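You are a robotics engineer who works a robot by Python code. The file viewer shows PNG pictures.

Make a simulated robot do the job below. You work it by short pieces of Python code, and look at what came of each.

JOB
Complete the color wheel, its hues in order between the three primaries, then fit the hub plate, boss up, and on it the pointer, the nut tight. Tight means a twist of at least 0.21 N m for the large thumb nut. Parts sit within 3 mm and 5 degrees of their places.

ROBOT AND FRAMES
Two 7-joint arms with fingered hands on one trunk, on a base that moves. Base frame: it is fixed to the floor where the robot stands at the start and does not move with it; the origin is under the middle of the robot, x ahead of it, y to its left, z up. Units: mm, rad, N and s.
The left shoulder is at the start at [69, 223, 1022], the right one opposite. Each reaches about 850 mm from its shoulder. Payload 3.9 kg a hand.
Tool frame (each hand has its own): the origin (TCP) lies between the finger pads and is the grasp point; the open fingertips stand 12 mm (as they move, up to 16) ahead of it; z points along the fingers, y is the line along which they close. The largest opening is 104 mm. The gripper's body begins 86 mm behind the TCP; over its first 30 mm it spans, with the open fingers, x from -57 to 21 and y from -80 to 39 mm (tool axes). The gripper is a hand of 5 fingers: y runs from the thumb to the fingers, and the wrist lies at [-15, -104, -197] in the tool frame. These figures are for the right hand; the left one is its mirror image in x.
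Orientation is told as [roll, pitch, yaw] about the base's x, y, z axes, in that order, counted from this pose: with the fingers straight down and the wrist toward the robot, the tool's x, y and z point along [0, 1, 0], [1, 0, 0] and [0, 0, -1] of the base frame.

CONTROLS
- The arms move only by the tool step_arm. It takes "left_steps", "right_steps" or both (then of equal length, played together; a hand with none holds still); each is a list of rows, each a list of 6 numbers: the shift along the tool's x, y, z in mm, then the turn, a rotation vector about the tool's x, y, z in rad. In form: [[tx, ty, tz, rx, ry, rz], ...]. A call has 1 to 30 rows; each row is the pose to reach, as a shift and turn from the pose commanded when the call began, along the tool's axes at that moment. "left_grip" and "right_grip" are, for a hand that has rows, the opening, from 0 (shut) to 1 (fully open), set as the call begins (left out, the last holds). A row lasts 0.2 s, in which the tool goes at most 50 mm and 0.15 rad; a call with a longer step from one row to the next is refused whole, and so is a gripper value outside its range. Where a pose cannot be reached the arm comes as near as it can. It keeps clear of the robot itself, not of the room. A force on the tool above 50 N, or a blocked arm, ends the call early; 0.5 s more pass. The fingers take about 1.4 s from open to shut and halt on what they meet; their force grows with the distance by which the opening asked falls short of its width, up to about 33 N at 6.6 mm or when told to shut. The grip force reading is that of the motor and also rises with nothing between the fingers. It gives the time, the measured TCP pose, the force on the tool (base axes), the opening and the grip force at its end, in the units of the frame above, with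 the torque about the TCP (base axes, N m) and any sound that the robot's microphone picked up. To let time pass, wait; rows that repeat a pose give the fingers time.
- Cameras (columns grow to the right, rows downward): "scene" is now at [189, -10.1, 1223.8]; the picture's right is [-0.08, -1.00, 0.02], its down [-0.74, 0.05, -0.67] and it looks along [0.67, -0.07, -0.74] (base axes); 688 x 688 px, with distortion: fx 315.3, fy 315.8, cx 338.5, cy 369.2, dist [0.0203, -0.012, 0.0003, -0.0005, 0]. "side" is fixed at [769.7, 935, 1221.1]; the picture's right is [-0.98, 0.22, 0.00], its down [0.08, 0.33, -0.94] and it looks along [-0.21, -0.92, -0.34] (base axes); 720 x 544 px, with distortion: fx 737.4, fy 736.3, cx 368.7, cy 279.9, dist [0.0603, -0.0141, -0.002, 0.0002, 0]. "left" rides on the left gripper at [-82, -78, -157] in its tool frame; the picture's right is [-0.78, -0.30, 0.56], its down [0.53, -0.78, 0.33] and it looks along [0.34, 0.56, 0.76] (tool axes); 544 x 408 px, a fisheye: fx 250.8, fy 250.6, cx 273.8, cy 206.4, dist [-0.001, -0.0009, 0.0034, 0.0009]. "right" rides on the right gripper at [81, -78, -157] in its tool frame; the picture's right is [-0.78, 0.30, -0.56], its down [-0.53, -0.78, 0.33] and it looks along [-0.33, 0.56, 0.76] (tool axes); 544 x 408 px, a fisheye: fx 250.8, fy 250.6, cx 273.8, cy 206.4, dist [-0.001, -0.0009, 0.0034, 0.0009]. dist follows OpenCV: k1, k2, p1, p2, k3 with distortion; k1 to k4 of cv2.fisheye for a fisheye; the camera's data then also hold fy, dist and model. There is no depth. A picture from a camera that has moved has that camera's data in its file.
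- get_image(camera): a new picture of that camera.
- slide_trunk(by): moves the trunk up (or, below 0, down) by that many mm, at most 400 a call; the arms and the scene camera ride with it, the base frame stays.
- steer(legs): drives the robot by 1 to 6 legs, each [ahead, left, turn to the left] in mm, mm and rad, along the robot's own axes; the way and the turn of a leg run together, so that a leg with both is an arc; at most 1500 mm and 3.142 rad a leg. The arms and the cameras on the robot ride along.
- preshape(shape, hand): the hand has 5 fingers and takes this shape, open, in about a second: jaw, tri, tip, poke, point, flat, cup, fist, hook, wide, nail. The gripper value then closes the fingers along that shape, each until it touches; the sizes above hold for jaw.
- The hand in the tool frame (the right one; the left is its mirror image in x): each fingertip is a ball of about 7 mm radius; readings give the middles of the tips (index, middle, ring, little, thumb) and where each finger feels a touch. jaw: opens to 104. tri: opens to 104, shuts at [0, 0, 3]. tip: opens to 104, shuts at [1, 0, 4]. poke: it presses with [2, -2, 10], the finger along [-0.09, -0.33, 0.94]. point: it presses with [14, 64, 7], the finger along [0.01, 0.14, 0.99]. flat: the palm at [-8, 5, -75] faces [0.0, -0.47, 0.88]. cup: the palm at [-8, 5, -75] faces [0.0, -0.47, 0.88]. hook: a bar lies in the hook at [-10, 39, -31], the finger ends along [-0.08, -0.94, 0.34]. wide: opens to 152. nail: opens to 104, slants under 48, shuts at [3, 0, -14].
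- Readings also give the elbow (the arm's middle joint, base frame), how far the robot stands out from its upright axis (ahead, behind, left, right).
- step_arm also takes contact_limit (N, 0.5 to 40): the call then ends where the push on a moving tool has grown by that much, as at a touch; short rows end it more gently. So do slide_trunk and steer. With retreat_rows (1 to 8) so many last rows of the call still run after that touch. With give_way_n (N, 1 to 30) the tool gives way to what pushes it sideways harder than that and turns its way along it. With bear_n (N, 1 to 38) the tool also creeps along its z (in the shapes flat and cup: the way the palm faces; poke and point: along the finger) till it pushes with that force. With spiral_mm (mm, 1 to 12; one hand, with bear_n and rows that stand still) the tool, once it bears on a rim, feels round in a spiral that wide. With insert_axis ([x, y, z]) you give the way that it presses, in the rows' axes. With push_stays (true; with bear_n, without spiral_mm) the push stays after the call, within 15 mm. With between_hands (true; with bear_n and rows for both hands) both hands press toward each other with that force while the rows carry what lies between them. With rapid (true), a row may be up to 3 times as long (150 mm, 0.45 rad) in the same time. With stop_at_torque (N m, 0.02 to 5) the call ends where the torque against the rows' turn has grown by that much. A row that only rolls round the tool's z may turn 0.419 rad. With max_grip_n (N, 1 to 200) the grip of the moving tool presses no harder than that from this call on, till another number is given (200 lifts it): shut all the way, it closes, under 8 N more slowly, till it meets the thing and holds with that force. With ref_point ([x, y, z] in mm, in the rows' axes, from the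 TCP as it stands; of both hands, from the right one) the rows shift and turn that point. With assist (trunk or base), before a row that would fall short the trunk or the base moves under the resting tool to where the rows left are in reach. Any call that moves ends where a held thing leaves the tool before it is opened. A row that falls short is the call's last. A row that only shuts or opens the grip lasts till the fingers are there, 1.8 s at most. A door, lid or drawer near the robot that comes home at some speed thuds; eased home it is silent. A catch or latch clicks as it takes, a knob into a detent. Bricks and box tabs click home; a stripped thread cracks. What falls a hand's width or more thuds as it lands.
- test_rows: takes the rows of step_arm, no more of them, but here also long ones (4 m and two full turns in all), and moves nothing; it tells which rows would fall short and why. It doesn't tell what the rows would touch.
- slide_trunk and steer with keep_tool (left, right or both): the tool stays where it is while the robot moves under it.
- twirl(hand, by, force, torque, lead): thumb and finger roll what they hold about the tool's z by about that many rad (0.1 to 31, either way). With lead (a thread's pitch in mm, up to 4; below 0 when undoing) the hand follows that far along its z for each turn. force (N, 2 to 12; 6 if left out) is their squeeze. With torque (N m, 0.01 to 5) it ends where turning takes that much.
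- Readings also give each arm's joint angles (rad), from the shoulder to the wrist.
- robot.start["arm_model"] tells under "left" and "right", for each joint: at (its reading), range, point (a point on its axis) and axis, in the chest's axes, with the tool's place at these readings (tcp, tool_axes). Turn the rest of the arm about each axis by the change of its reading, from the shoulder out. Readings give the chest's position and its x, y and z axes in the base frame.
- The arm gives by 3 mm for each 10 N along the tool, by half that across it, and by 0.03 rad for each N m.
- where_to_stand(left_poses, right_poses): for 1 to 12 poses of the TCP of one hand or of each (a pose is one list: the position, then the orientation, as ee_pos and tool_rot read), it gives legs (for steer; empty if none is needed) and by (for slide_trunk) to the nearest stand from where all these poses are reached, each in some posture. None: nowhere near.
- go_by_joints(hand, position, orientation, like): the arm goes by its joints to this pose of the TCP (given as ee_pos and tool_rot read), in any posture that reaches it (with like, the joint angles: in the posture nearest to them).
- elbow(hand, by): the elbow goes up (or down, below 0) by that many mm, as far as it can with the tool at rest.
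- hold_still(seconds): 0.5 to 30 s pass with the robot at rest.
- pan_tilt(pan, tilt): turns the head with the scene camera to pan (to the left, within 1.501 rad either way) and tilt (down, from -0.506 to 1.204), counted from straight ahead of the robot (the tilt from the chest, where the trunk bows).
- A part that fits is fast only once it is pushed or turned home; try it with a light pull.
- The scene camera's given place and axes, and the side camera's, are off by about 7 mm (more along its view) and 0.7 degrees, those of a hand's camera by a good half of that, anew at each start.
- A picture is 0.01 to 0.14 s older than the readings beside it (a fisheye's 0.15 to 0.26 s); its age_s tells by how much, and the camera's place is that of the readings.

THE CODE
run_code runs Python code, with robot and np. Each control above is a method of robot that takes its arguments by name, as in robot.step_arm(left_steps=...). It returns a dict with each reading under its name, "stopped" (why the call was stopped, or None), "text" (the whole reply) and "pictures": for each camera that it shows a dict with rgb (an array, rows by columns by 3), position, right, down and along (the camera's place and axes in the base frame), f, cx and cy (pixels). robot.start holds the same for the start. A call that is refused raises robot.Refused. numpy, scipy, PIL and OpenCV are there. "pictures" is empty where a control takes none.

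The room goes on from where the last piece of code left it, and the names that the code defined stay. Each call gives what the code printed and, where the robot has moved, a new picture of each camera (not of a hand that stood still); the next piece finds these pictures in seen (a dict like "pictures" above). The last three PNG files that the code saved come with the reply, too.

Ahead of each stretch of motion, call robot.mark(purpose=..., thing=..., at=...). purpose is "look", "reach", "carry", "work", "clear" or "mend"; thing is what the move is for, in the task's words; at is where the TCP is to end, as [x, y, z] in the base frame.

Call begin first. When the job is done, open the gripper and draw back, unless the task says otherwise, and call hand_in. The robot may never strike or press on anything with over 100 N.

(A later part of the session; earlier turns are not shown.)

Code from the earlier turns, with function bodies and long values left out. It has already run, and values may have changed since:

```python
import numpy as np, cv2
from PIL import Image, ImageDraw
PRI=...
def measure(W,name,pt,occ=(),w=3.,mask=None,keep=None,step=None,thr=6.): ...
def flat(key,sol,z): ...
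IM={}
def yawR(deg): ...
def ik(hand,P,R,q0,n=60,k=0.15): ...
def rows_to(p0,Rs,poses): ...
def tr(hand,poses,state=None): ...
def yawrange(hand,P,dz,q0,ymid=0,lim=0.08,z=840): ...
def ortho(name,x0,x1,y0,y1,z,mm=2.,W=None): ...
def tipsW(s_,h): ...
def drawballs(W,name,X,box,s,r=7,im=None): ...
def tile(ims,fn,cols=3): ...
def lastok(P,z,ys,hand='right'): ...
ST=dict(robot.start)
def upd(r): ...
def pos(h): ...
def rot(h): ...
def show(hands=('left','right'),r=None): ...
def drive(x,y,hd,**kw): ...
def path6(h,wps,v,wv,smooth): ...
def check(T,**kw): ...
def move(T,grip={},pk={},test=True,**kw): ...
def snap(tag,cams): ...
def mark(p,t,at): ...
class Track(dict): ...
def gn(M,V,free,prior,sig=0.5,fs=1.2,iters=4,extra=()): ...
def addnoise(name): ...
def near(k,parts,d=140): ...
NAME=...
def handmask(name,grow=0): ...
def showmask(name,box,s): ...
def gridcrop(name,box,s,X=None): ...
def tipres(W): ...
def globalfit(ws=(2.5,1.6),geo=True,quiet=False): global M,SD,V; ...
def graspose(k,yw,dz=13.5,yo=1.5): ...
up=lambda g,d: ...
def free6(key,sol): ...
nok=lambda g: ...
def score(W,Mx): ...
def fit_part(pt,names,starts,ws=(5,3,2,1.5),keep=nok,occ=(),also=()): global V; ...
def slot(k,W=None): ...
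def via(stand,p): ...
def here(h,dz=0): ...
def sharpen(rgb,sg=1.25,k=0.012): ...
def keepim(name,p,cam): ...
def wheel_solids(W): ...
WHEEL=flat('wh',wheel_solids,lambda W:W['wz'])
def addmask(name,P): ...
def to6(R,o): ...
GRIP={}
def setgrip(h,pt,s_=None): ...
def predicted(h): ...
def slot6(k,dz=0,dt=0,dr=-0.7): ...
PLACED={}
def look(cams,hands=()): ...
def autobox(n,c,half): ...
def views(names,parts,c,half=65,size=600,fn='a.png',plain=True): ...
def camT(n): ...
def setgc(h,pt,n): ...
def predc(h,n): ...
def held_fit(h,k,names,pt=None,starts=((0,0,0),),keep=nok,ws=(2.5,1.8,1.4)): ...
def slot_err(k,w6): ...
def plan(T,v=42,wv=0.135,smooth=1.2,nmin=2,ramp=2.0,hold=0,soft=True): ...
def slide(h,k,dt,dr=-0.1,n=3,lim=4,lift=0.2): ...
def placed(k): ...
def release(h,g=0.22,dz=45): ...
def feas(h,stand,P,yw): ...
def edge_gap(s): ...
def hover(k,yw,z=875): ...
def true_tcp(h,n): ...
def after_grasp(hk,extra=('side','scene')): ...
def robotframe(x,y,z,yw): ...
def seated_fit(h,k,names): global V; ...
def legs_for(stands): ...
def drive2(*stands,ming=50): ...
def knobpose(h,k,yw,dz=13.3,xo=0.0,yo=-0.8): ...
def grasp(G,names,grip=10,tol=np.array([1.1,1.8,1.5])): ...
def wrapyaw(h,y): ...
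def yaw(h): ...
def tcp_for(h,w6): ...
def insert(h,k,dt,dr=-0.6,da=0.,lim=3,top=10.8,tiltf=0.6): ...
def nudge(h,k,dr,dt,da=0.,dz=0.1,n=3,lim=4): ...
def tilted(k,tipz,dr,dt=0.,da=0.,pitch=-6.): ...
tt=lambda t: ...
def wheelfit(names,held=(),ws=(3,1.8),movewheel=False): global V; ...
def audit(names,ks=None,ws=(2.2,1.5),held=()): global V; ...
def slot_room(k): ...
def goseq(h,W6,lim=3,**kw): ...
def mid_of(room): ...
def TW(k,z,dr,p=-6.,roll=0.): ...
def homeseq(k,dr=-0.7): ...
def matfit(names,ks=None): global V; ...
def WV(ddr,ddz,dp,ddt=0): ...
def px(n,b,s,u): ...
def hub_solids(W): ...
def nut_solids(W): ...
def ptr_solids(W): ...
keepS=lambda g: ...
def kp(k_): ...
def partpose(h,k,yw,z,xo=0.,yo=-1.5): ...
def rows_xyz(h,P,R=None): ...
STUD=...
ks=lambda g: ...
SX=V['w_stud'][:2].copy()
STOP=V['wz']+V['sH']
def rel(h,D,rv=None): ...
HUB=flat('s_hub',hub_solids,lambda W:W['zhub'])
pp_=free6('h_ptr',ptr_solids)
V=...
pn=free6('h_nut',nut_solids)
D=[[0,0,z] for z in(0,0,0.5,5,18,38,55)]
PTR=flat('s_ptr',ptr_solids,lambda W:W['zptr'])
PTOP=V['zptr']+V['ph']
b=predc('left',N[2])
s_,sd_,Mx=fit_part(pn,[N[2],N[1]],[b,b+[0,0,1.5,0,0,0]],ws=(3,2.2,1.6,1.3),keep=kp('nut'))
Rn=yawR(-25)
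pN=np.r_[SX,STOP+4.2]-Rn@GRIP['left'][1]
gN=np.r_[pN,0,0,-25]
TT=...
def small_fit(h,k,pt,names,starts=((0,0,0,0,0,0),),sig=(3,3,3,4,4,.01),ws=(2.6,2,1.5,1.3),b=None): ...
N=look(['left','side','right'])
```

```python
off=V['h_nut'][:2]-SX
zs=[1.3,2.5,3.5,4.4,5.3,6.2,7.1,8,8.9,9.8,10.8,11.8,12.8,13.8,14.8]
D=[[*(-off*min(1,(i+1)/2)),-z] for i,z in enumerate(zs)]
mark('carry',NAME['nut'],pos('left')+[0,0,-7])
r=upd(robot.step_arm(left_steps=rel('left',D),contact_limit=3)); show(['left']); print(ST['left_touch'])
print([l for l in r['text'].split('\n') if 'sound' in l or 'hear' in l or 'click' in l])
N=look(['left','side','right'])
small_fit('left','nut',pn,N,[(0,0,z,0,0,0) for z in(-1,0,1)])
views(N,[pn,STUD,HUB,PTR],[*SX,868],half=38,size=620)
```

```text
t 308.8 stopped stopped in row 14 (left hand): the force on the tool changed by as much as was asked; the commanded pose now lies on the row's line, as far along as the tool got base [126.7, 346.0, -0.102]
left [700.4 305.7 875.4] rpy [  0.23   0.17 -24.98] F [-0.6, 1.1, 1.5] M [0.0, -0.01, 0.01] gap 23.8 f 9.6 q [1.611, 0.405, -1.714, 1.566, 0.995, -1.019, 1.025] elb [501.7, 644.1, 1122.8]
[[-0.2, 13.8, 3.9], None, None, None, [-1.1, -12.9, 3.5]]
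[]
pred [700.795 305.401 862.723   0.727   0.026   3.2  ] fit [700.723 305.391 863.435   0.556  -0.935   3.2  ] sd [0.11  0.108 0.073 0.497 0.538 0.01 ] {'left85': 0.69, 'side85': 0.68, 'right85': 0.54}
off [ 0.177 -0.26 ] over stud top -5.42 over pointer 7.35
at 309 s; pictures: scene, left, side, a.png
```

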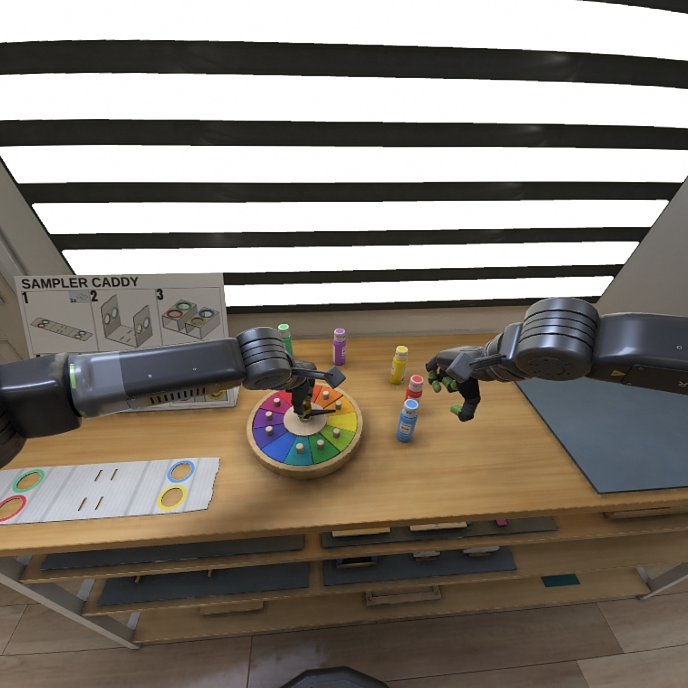

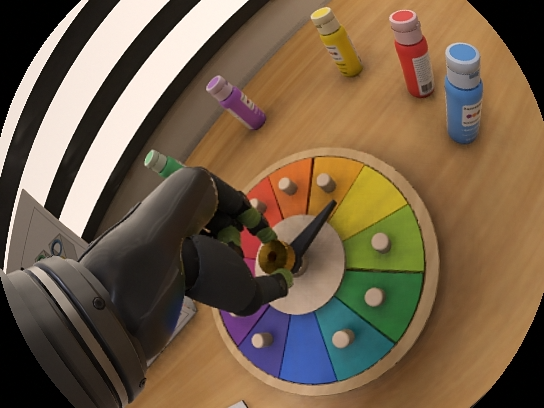

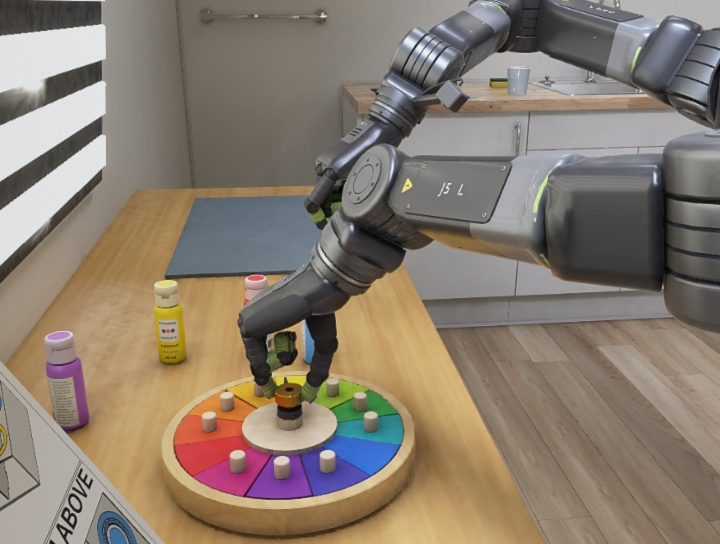

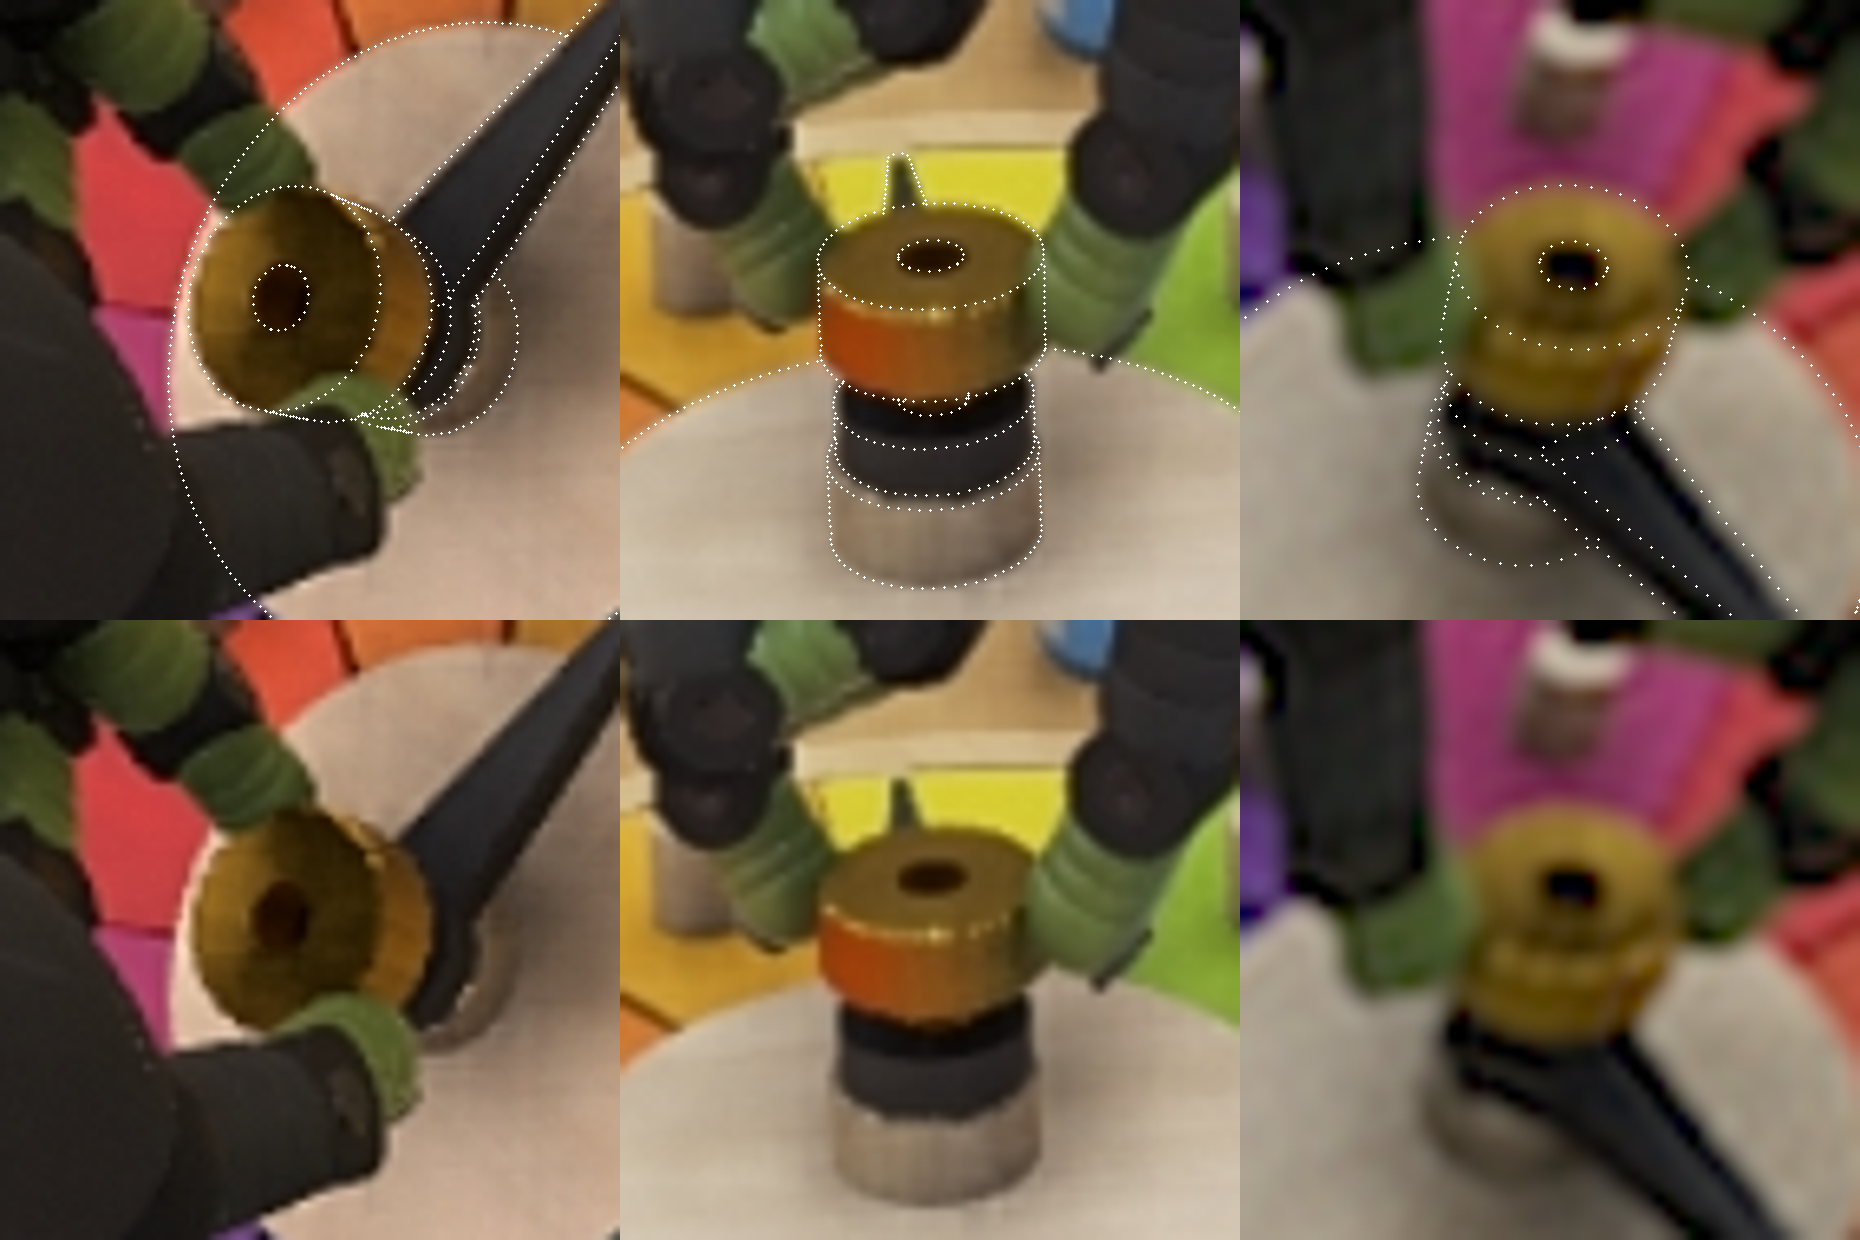

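```python
z0=V['h_nut'][2]
mark('work',NAME['nut'],pos('left')+[0,0,-7])
r=robot.twirl(hand='left',by=12.6,force=6,torque=0.1,lead=1.25); upd(r); show(['left'])
print(r['text'])
N=look(['left','side','right'])
b=np.r_[SX,z0-2.5,0,0,0]
small_fit('left','nut',pn,N,[(0,0,z,0,0,0) for z in(-4,-2,0,2.5)],b=b,sig=(2,2,4,3,3,.01))
print('sank',z0-V['h_nut'][2])
views(N,[pn,STUD,HUB,PTR],[*SX,866],half=38,size=620)
```

```text
t 350.6 stopped None base [126.7, 346.0, -0.102]
left [700.  305.4 872.1] rpy [  0.23   0.17 -24.98] F [-1.0, -0.4, -0.6] M [0.01, -0.01, -0.07] gap 32.9 f 0.1 q [1.607, 0.403, -1.714, 1.562, 0.99, -1.018, 1.025] elb [502.1, 640.1, 1120.1]
time_s: 350.6
left_ee_pos: [700.0, 305.4, 872.1]
left_tool_rot: [0.004, 0.003, -0.436]
left_force: [-1.0, -0.4, -0.6]
left_moment: [0.01, -0.01, -0.07]
left_finger_gap: 32.9
left_finger_force: 0.1
left_shape: tip
left_fingertips: [[0.4, 23.5, 4.2], [7.7, -3.2, -51.5], [24.9, -5.0, -59.1], [36.7, -6.8, -64.9], [-1.4, -22.5, 2.6]]
left_joint angles: [1.607, 0.403, -1.714, 1.562, 0.99, -1.018, 1.025]
left_elbow: [502.1, 640.1, 1120.1]
right_ee_pos: [589.7, 70.4, 954.8]
right_tool_rot: [0.003, -0.006, 0.179]
right_force: [-0.1, -0.2, 0.4]
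right_moment: [-0.01, 0.04, -0.01]
right_finger_gap: 36.4
right_finger_force: 0.1
right_shape: nail
right_fingertips: [[2.3, 24.9, -13.5], [-9.1, -4.2, -47.0], [-24.5, -7.9, -56.0], [-36.4, -7.9, -61.8], [2.3, -26.1, -14.9]]
right_joint angles: [2.122, 1.047, -2.087, 2.065, -1.902, 0.901, -2.262]
right_elbow: [273.6, -170.0, 1208.3]
trunk travel left (down, up): [-251.0, 140.0]
robot x, y, heading: [126.7, 346.0, -0.102]
stands out: [619.0, 393.0, 400.0, 575.0]
chest position: [123.4, 344.6, 1136.2]
chest axes: [[0.9924, -0.0989, -0.0738], [0.0993, 0.9951, 0.0011], [0.0733, -0.0084, 0.9973]]
head pan, tilt: [-0.087, 0.628]
fingers rolled: 12.601
strokes: 21
pred [700.546 305.651 860.935   0.      0.      0.   ] fit [700.627 305.689 859.722   1.599  -0.503  -0.   ] sd [0.102 0.103 0.072 0.458 0.494 0.01 ] {'left86': 0.67, 'side86': 0.77, 'right86': 0.61}
off [0.08  0.038] over stud top -9.14 over pointer 3.63
sank 3.713288168465283
at 351 s; pictures: scene, left, side, a.png
```

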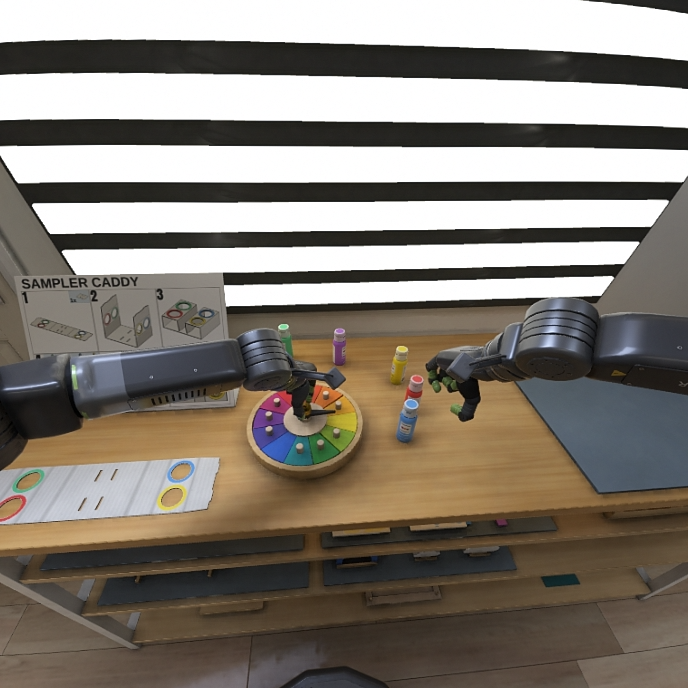

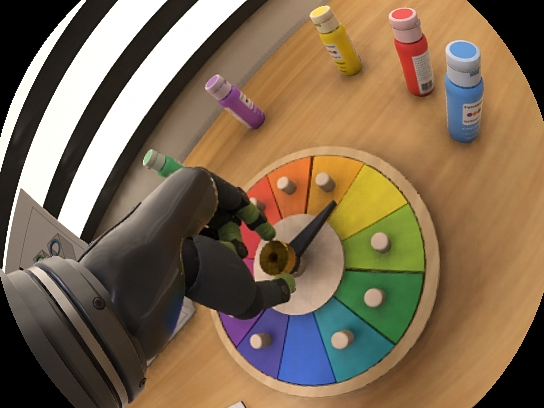

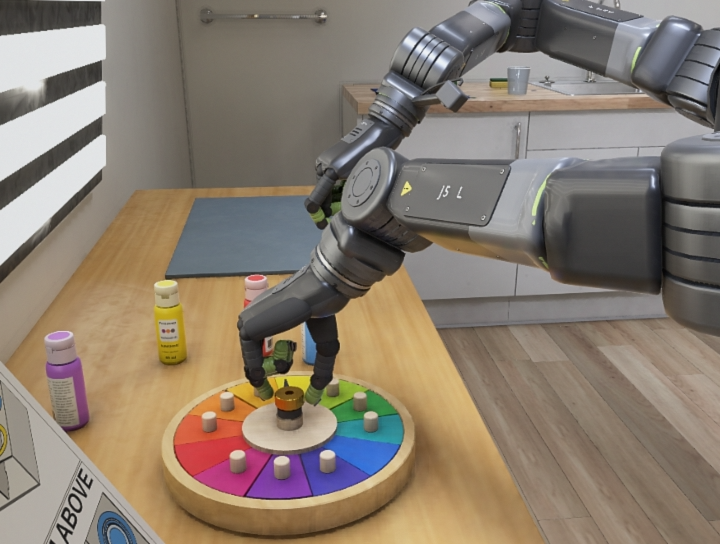

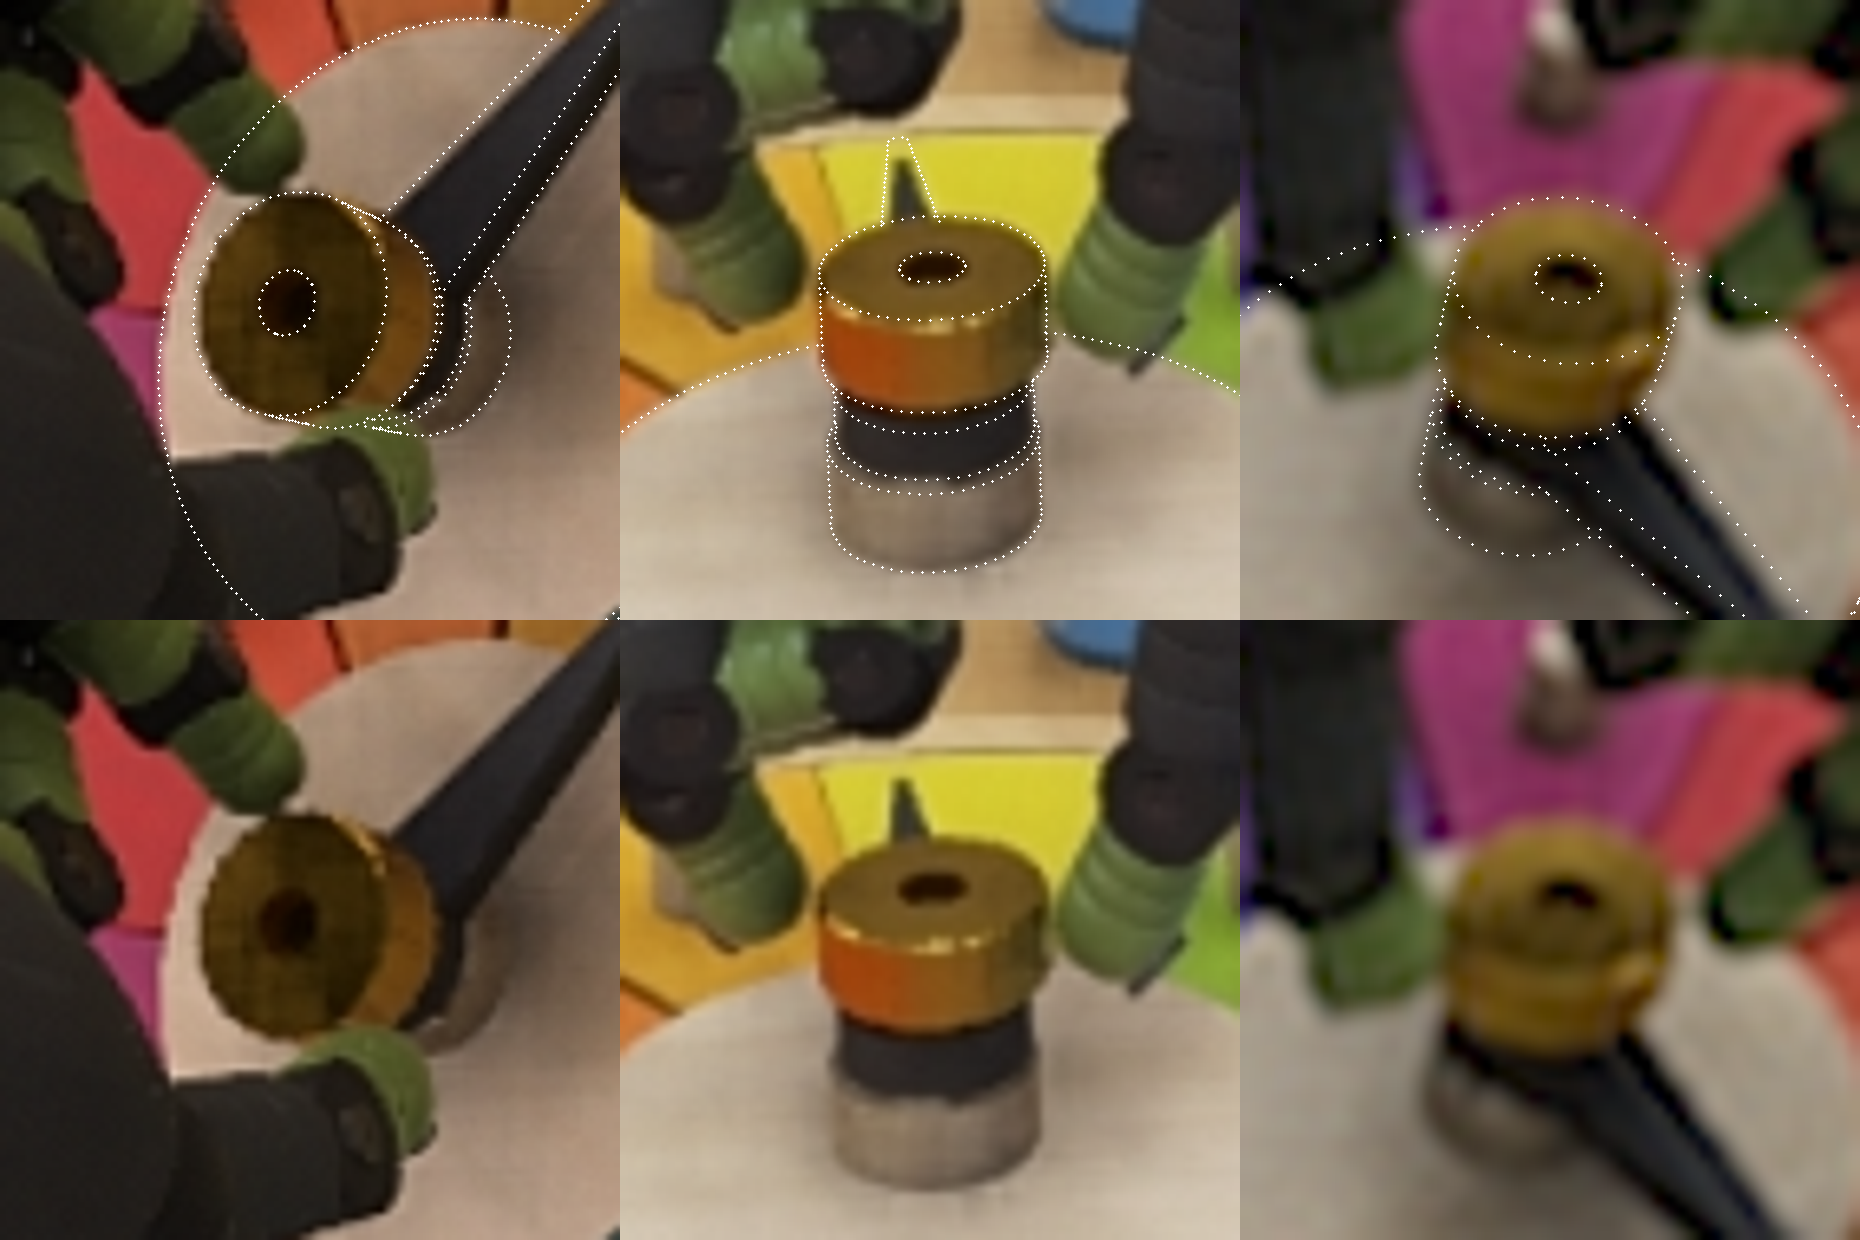

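```python
z0=V['h_nut'][2]
mark('work',NAME['nut'],pos('left')+[0,0,-3.6])
r=robot.twirl(hand='left',by=18,force=6,torque=0.11,lead=1.75); upd(r); show(['left'])
print(r['text'].split('head pan')[1], r['stopped'])
N=look(['left','side','right'])
b=np.r_[SX,PTOP+0.5,0,0,0]
small_fit('left','nut',pn,N,[(0,0,z,0,0,0) for z in(-1,0,1,2.5)],b=b,sig=(2,2,4,3,3,.01))
print('sank',z0-V['h_nut'][2])
views(N,[pn,WHEEL,HUB,PTR]+list(PLACED.values()),[*SX,855],half=75,size=620)
```

```text
t 398.7 stopped the twist at the wrist rose to the torque asked for base [126.7, 346.0, -0.102]
left [700.4 304.5 871.7] rpy [ -0.06   0.63 -79.01] F [0.7, 0.9, -0.7] M [0.02, -0.02, 0.0] gap 29.5 f 0.2 q [1.485, 0.394, -1.497, 1.227, 1.747, -0.972, -0.553] elb [499.4, 640.7, 1085.1]
, tilt: [-0.087, 0.628]
fingers rolled: 8.919
strokes: 16
stopped: the twist at the wrist rose to the torque asked for the twist at the wrist rose to the torque asked for
pred [700.546 305.651 856.59    0.      0.      0.   ] fit [700.527 305.754 858.538   0.724  -1.681   0.   ] sd [0.121 0.118 0.097 0.528 0.509 0.01 ] {'left87': 0.62, 'side87': 0.39, 'right87': 0.77}
off [-0.019  0.103] over stud top -10.32 over pointer 2.45
sank 1.1839061323836404
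at 399 s; pictures: scene, left, side, a.png
```

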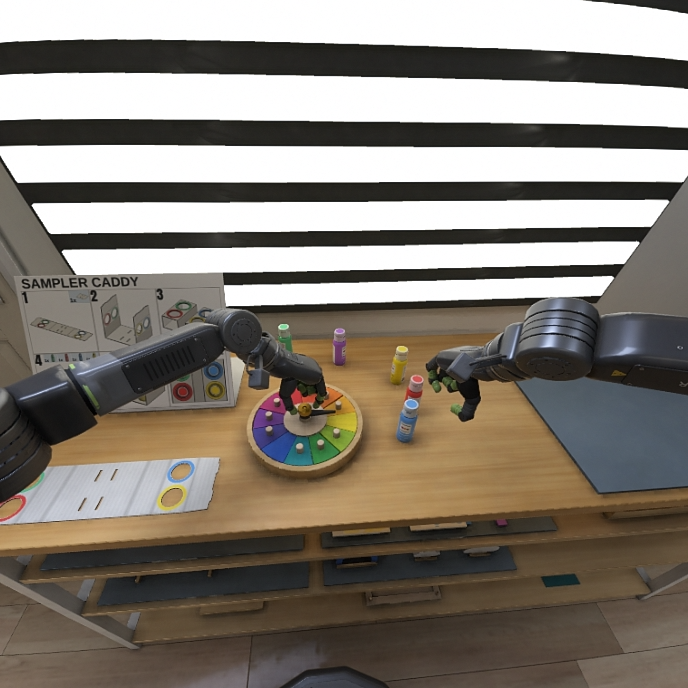

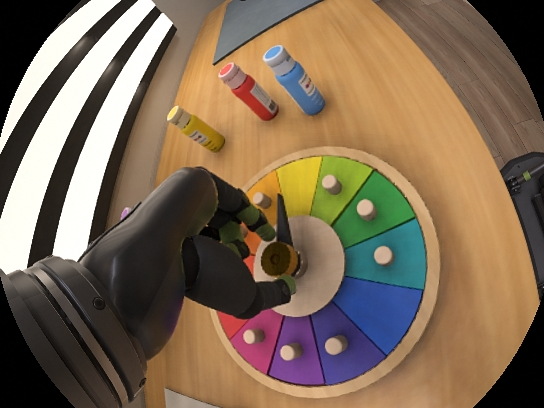

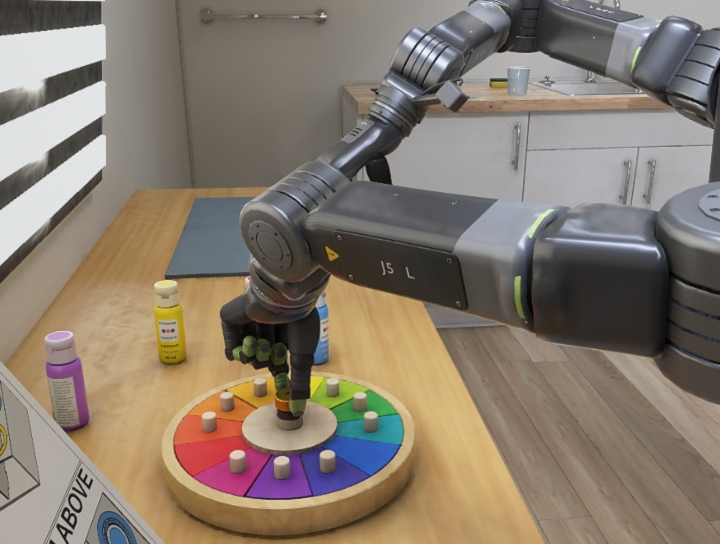

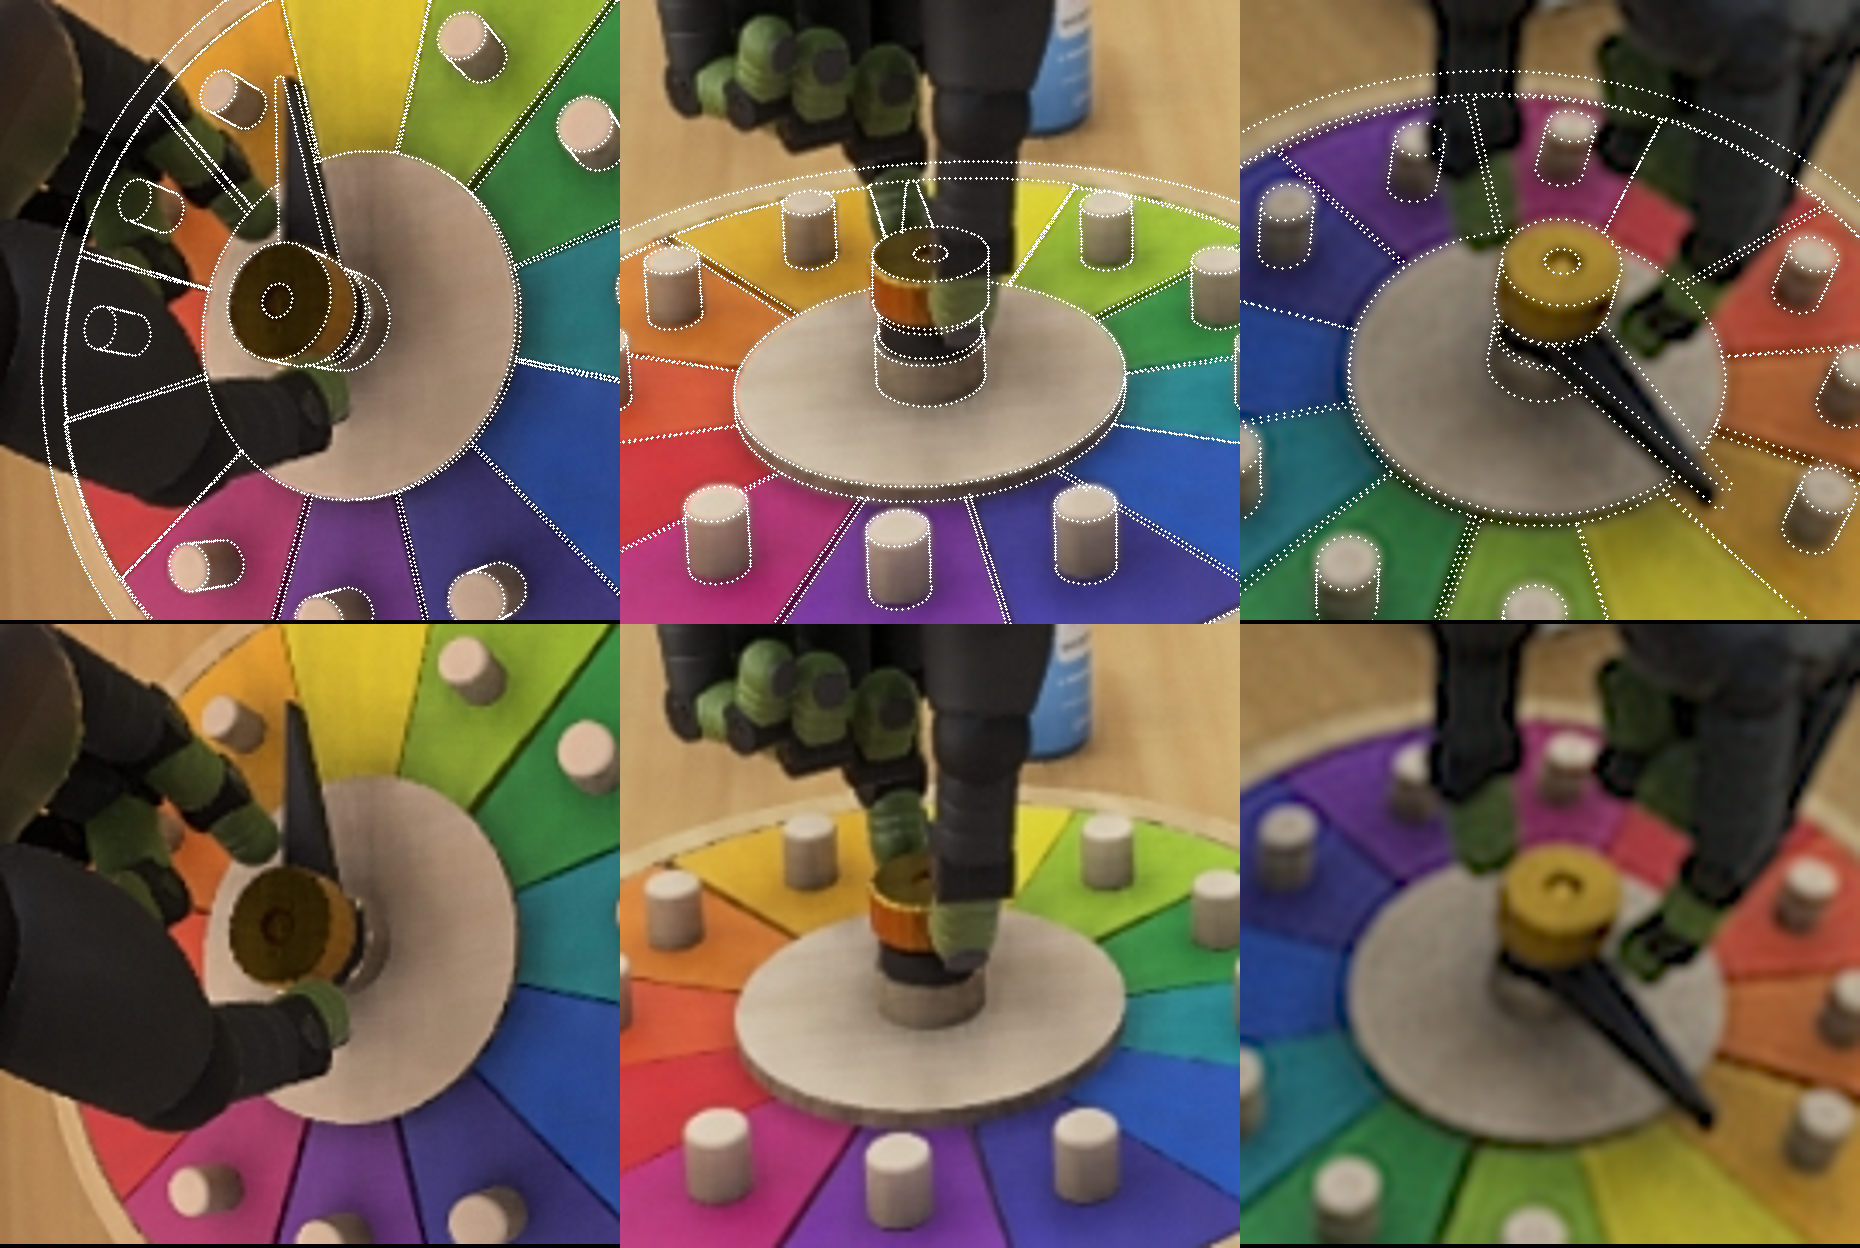

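```python
b=np.r_[V['s_ptr'][:2],V['zptr'],0,2,V['s_ptr'][2]]; PRI['h_ptr']=(b,np.array([2,2,2,4,4,8.]))
for NN in (['left85','side85','right85'],['left86','side86','right86'],N):
    s_,sd_,Mx=fit_part(pp_,NN,[b+[0,0,0,0,p,a] for p in(-2,0,2) for a in(-2,0,2)],ws=(2.2,1.6,1.3),keep=kp('ptr'),occ=[WHEEL,HUB,pn])
    print(V['h_ptr'],sd_,{m['name']:round(float(score(V,[m])),2) for m in Mx})
N2=look(['side','side','side'][:1])
ims=[]
def zoom(n,c,half,size=620,gam=0.6):
    b=autobox(n,c,half); im=np.asarray(Image.fromarray(IM[n].get('raw',IM[n]['rgb'])).crop(b).resize((size,size),Image.BICUBIC)).astype(float)/255
    return Image.fromarray((im**gam*255).astype(np.uint8))
for n in ('side85','side86',N[1],'left86',N[0],N[2]): ims.append(zoom(n,[*SX,860],24))
tile(ims,'a.png',3)
```

```text
[700.812 305.971 849.639  -1.235   0.449 -93.041] [0.123 0.21  0.14  0.865 0.241 0.151] {'left85': 0.74, 'side85': 0.61, 'right85': 0.57}
[700.971 306.915 849.983  -0.287   2.779 -93.289] [0.129 0.23  0.15  0.875 0.245 0.153] {'left86': 0.71, 'side86': 0.62, 'right86': 0.61}
[701.275 306.176 849.526   1.58    0.737 -95.527] [0.136 0.183 0.138 0.834 0.279 0.183] {'left87': 0.66, 'side87': 0.44, 'right87': 0.61}
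at 399 s; pictures: a.png
```

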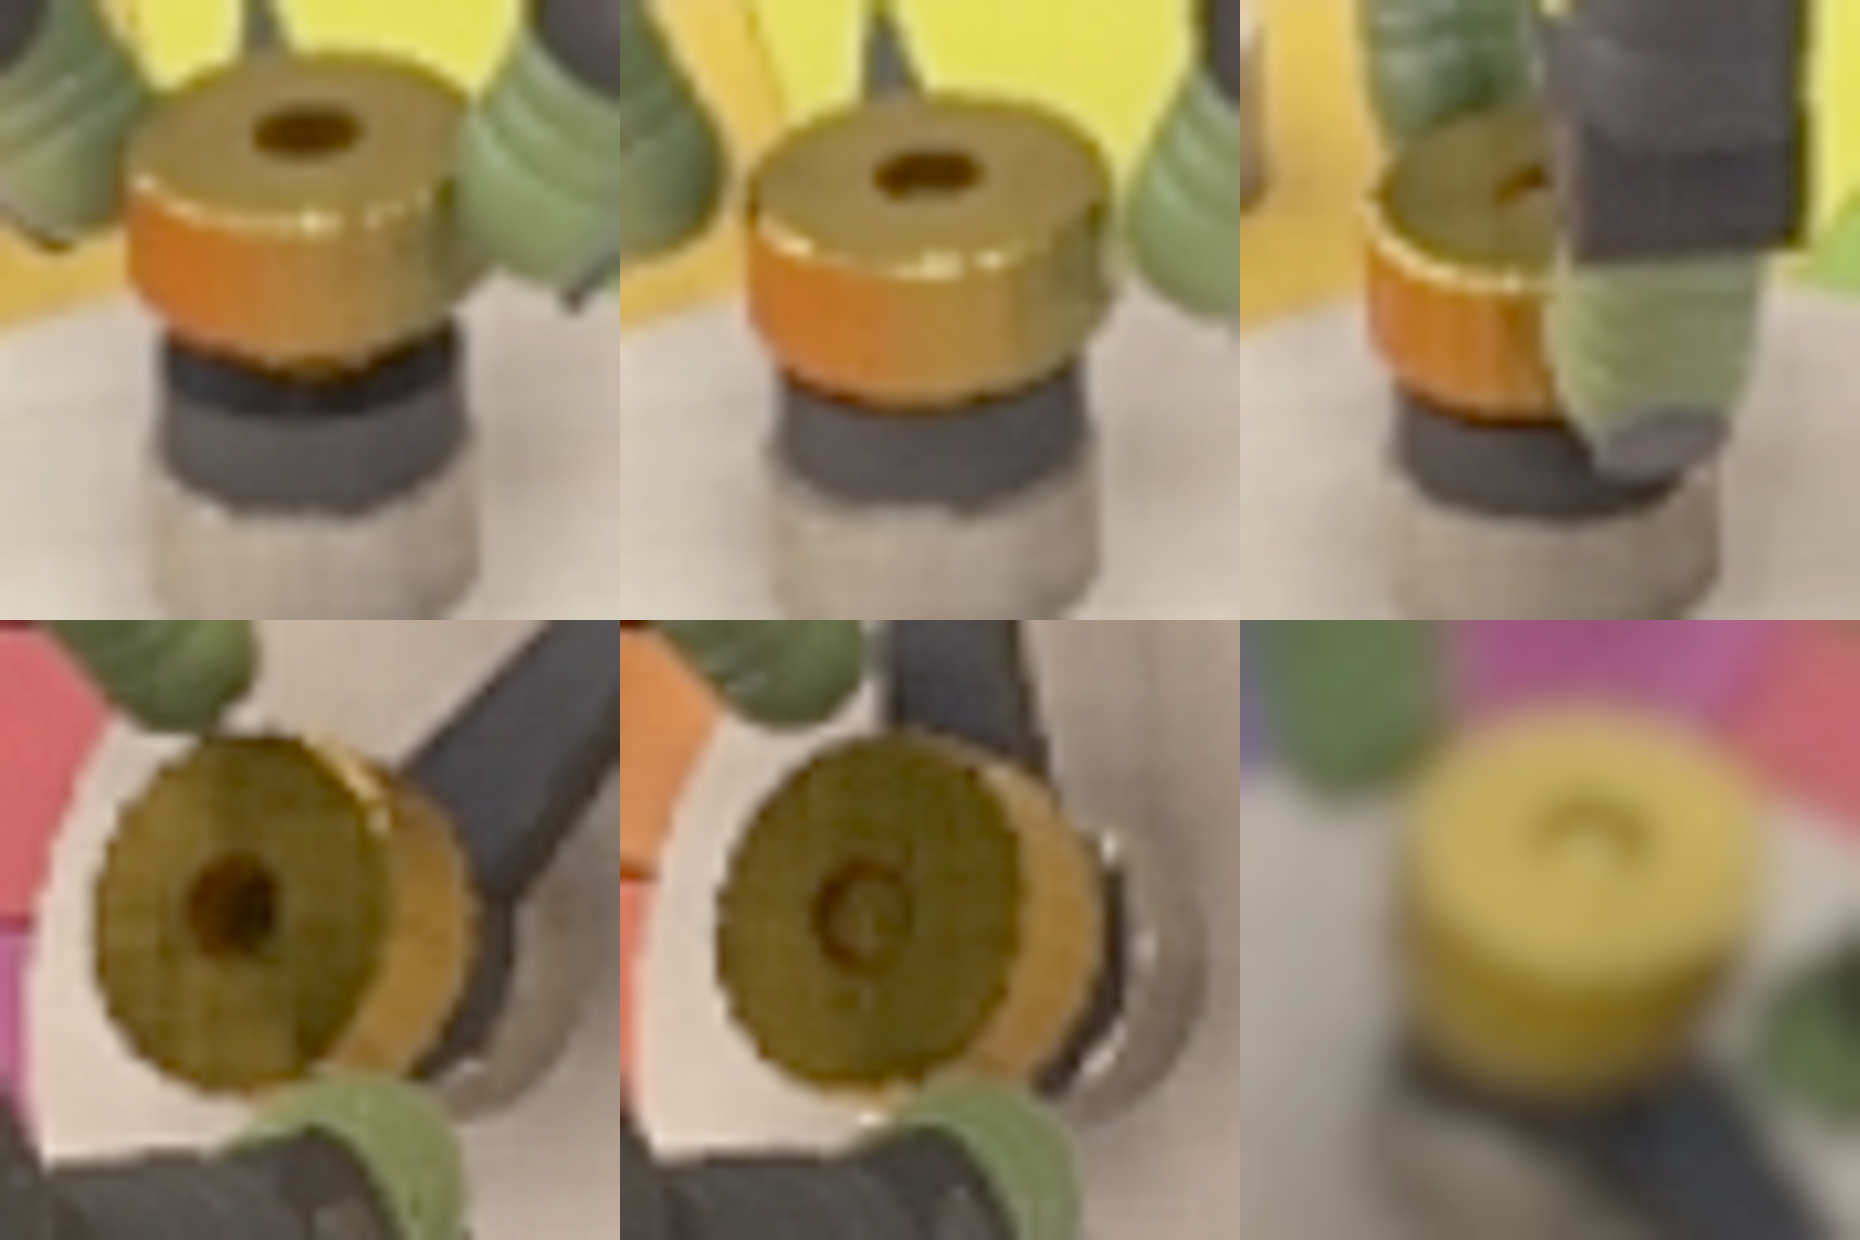

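```python
tp_,tR_=true_tcp('left',N[0]); print('nut in tool (camera)',(V['h_nut'][:3]-tp_)@tR_, 'tips',ST['left_fingertips'][0],ST['left_fingertips'][4])
print({k:v for k,v in r.items() if 'allow' in k})
print(robot.test_rows(left_steps=[[0,0,0,0,0,a] for a in(0.3,0.6,0.9,1.2)])['text'][:300])
# has the tray moved?  side camera only
W=dict(V); PRI['wh']=(V['wh'].copy(),np.array([3.,3.,3.]))
def traypose(n):
    W=dict(V)
    for w in(3,2,1.5):
        m=measure(W,n,WHEEL,[HUB,PTR,pn]+list(PLACED.values()),w=w,step=3.); W,_=gn([m],W,['wh'],{**PRI,'wh':(V['wh'].copy(),np.array([5.,5.,10.]))},iters=2)
    return W['wh']
for n in('side67','side71','side84','side86','side87'): print(n,traypose(n))
```

```text
nut in tool (camera) [ 0.76  -2.383 13.202] tips [-0.5, 23.1, 2.9] [-0.6, -24.6, 3.4]
{}
left hand would fall short: row 4 (row 4: the arm is stretched; short by 1.0 mm and 0.279 rad; the last pose is in reach with the trunk moved by -100.0 mm; with assist the robot looks for a place from which the rows are in reach)
left fingertips at the last pose, as now bent (base frame): [[682.0, 2
side67 [700.558 305.68   17.428]
side71 [700.55  305.721  17.45 ]
side84 [700.586 305.714  17.543]
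side86 [700.59  305.714  17.424]
side87 [700.654 305.687  17.609]
at 399 s; pictures: scene, side
```

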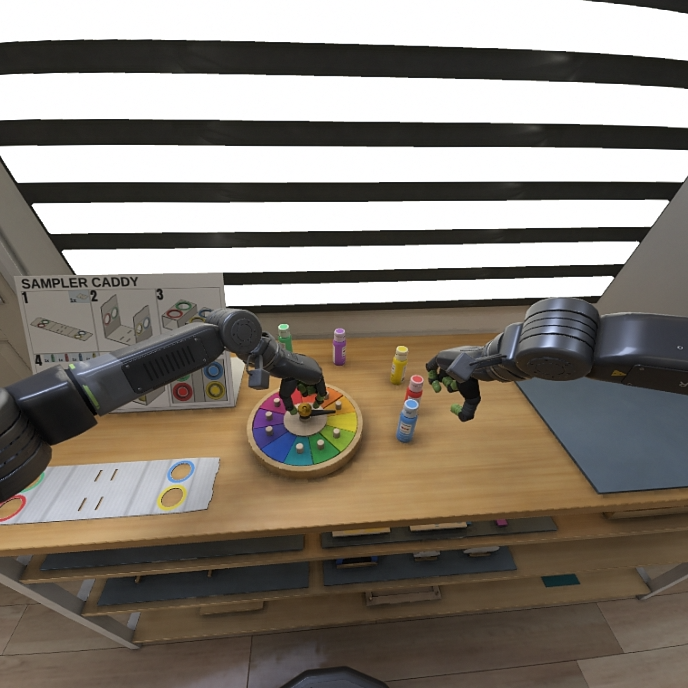

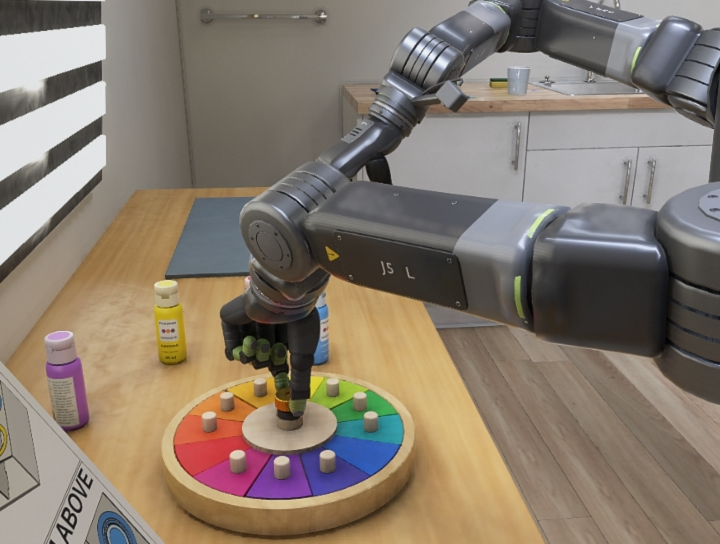

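```python
mark('work',NAME['nut'],pos('left'))
ST['left_touch']=None
r=upd(robot.step_arm(left_steps=[[1.0,-1.4,1.0,0,0,0]]*5,left_grip=0.0,max_grip_n=30)); show(['left']); print(ST['left_fingertips'],ST['left_touch'])
M0=ST['left_moment']; y0=yaw('left')
if ST['left_touch'] and ST['left_touch'][0] and ST['left_touch'][4] and ST['left_finger_gap']>18:
    rows=[[0,0,0,0,0,0.03*i] for i in range(1,19)]
    r=upd(robot.step_arm(left_steps=rows,stop_at_torque=0.28)); show(['left']); print(ST['left_fingertips'],ST['left_touch'],'turned',yaw('left')-y0)
    print(r['text'].split('head pan')[1])
N=look(['left','side','right'])
print(traypose(N[1]))
wheelfit(N,[HUB,PTR,pn],ws=(4,2.5,1.6))
views(N,[pn,WHEEL,HUB,PTR]+list(PLACED.values()),[*SX,855],half=75,size=620)
```

```text
t 400.2 stopped None base [126.7, 346.0, -0.102]
left [703.5 307.6 870.3] rpy [  0.06   0.57 -79.01] F [2.6, -1.4, 0.2] M [-0.04, -0.01, -0.05] gap 18.3 f 30.0 q [1.482, 0.396, -1.496, 1.22, 1.749, -0.97, -0.564] elb [498.7, 641.3, 1087.5]
[[-0.6, 16.4, 3.8], [9.5, -3.2, -55.4], [24.7, -7.1, -63.5], [36.0, -6.7, -69.2], [2.5, -17.2, 2.2]] [[-0.4, 14.8, 3.9], None, None, None, [-0.1, -12.9, 2.0]]
t 406.2 stopped stopped in row 18 (left hand): the torque grew by the amount asked; the commanded pose is now the measured one base [126.7, 346.0, -0.102]
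left [707.1 305.6 871.1] rpy [   0.      0.11 -108.35] F [4.1, -2.6, 0.1] M [-0.01, -0.01, 0.19] gap 18.7 f 29.7 q [1.454, 0.209, -1.363, 0.822, 1.932, -1.346, -1.271] elb [505.9, 580.1, 1074.9]
[[-0.4, 17.7, 4.0], [9.0, -3.0, -58.6], [25.0, -4.2, -65.1], [36.6, -6.4, -70.6], [-0.1, -16.1, 1.9]] [[-1.1, 15.1, 4.8], None, None, None, [-1.6, -11.5, 1.9]] turned -29.335439110698147
, tilt: [-0.087, 0.628]
stopped in row 18 (left hand): the torque grew by the amount asked; the commanded pose is now the measured one
[699.796 305.775  17.361]
at 406 s; pictures: scene, left, side, a.png
```

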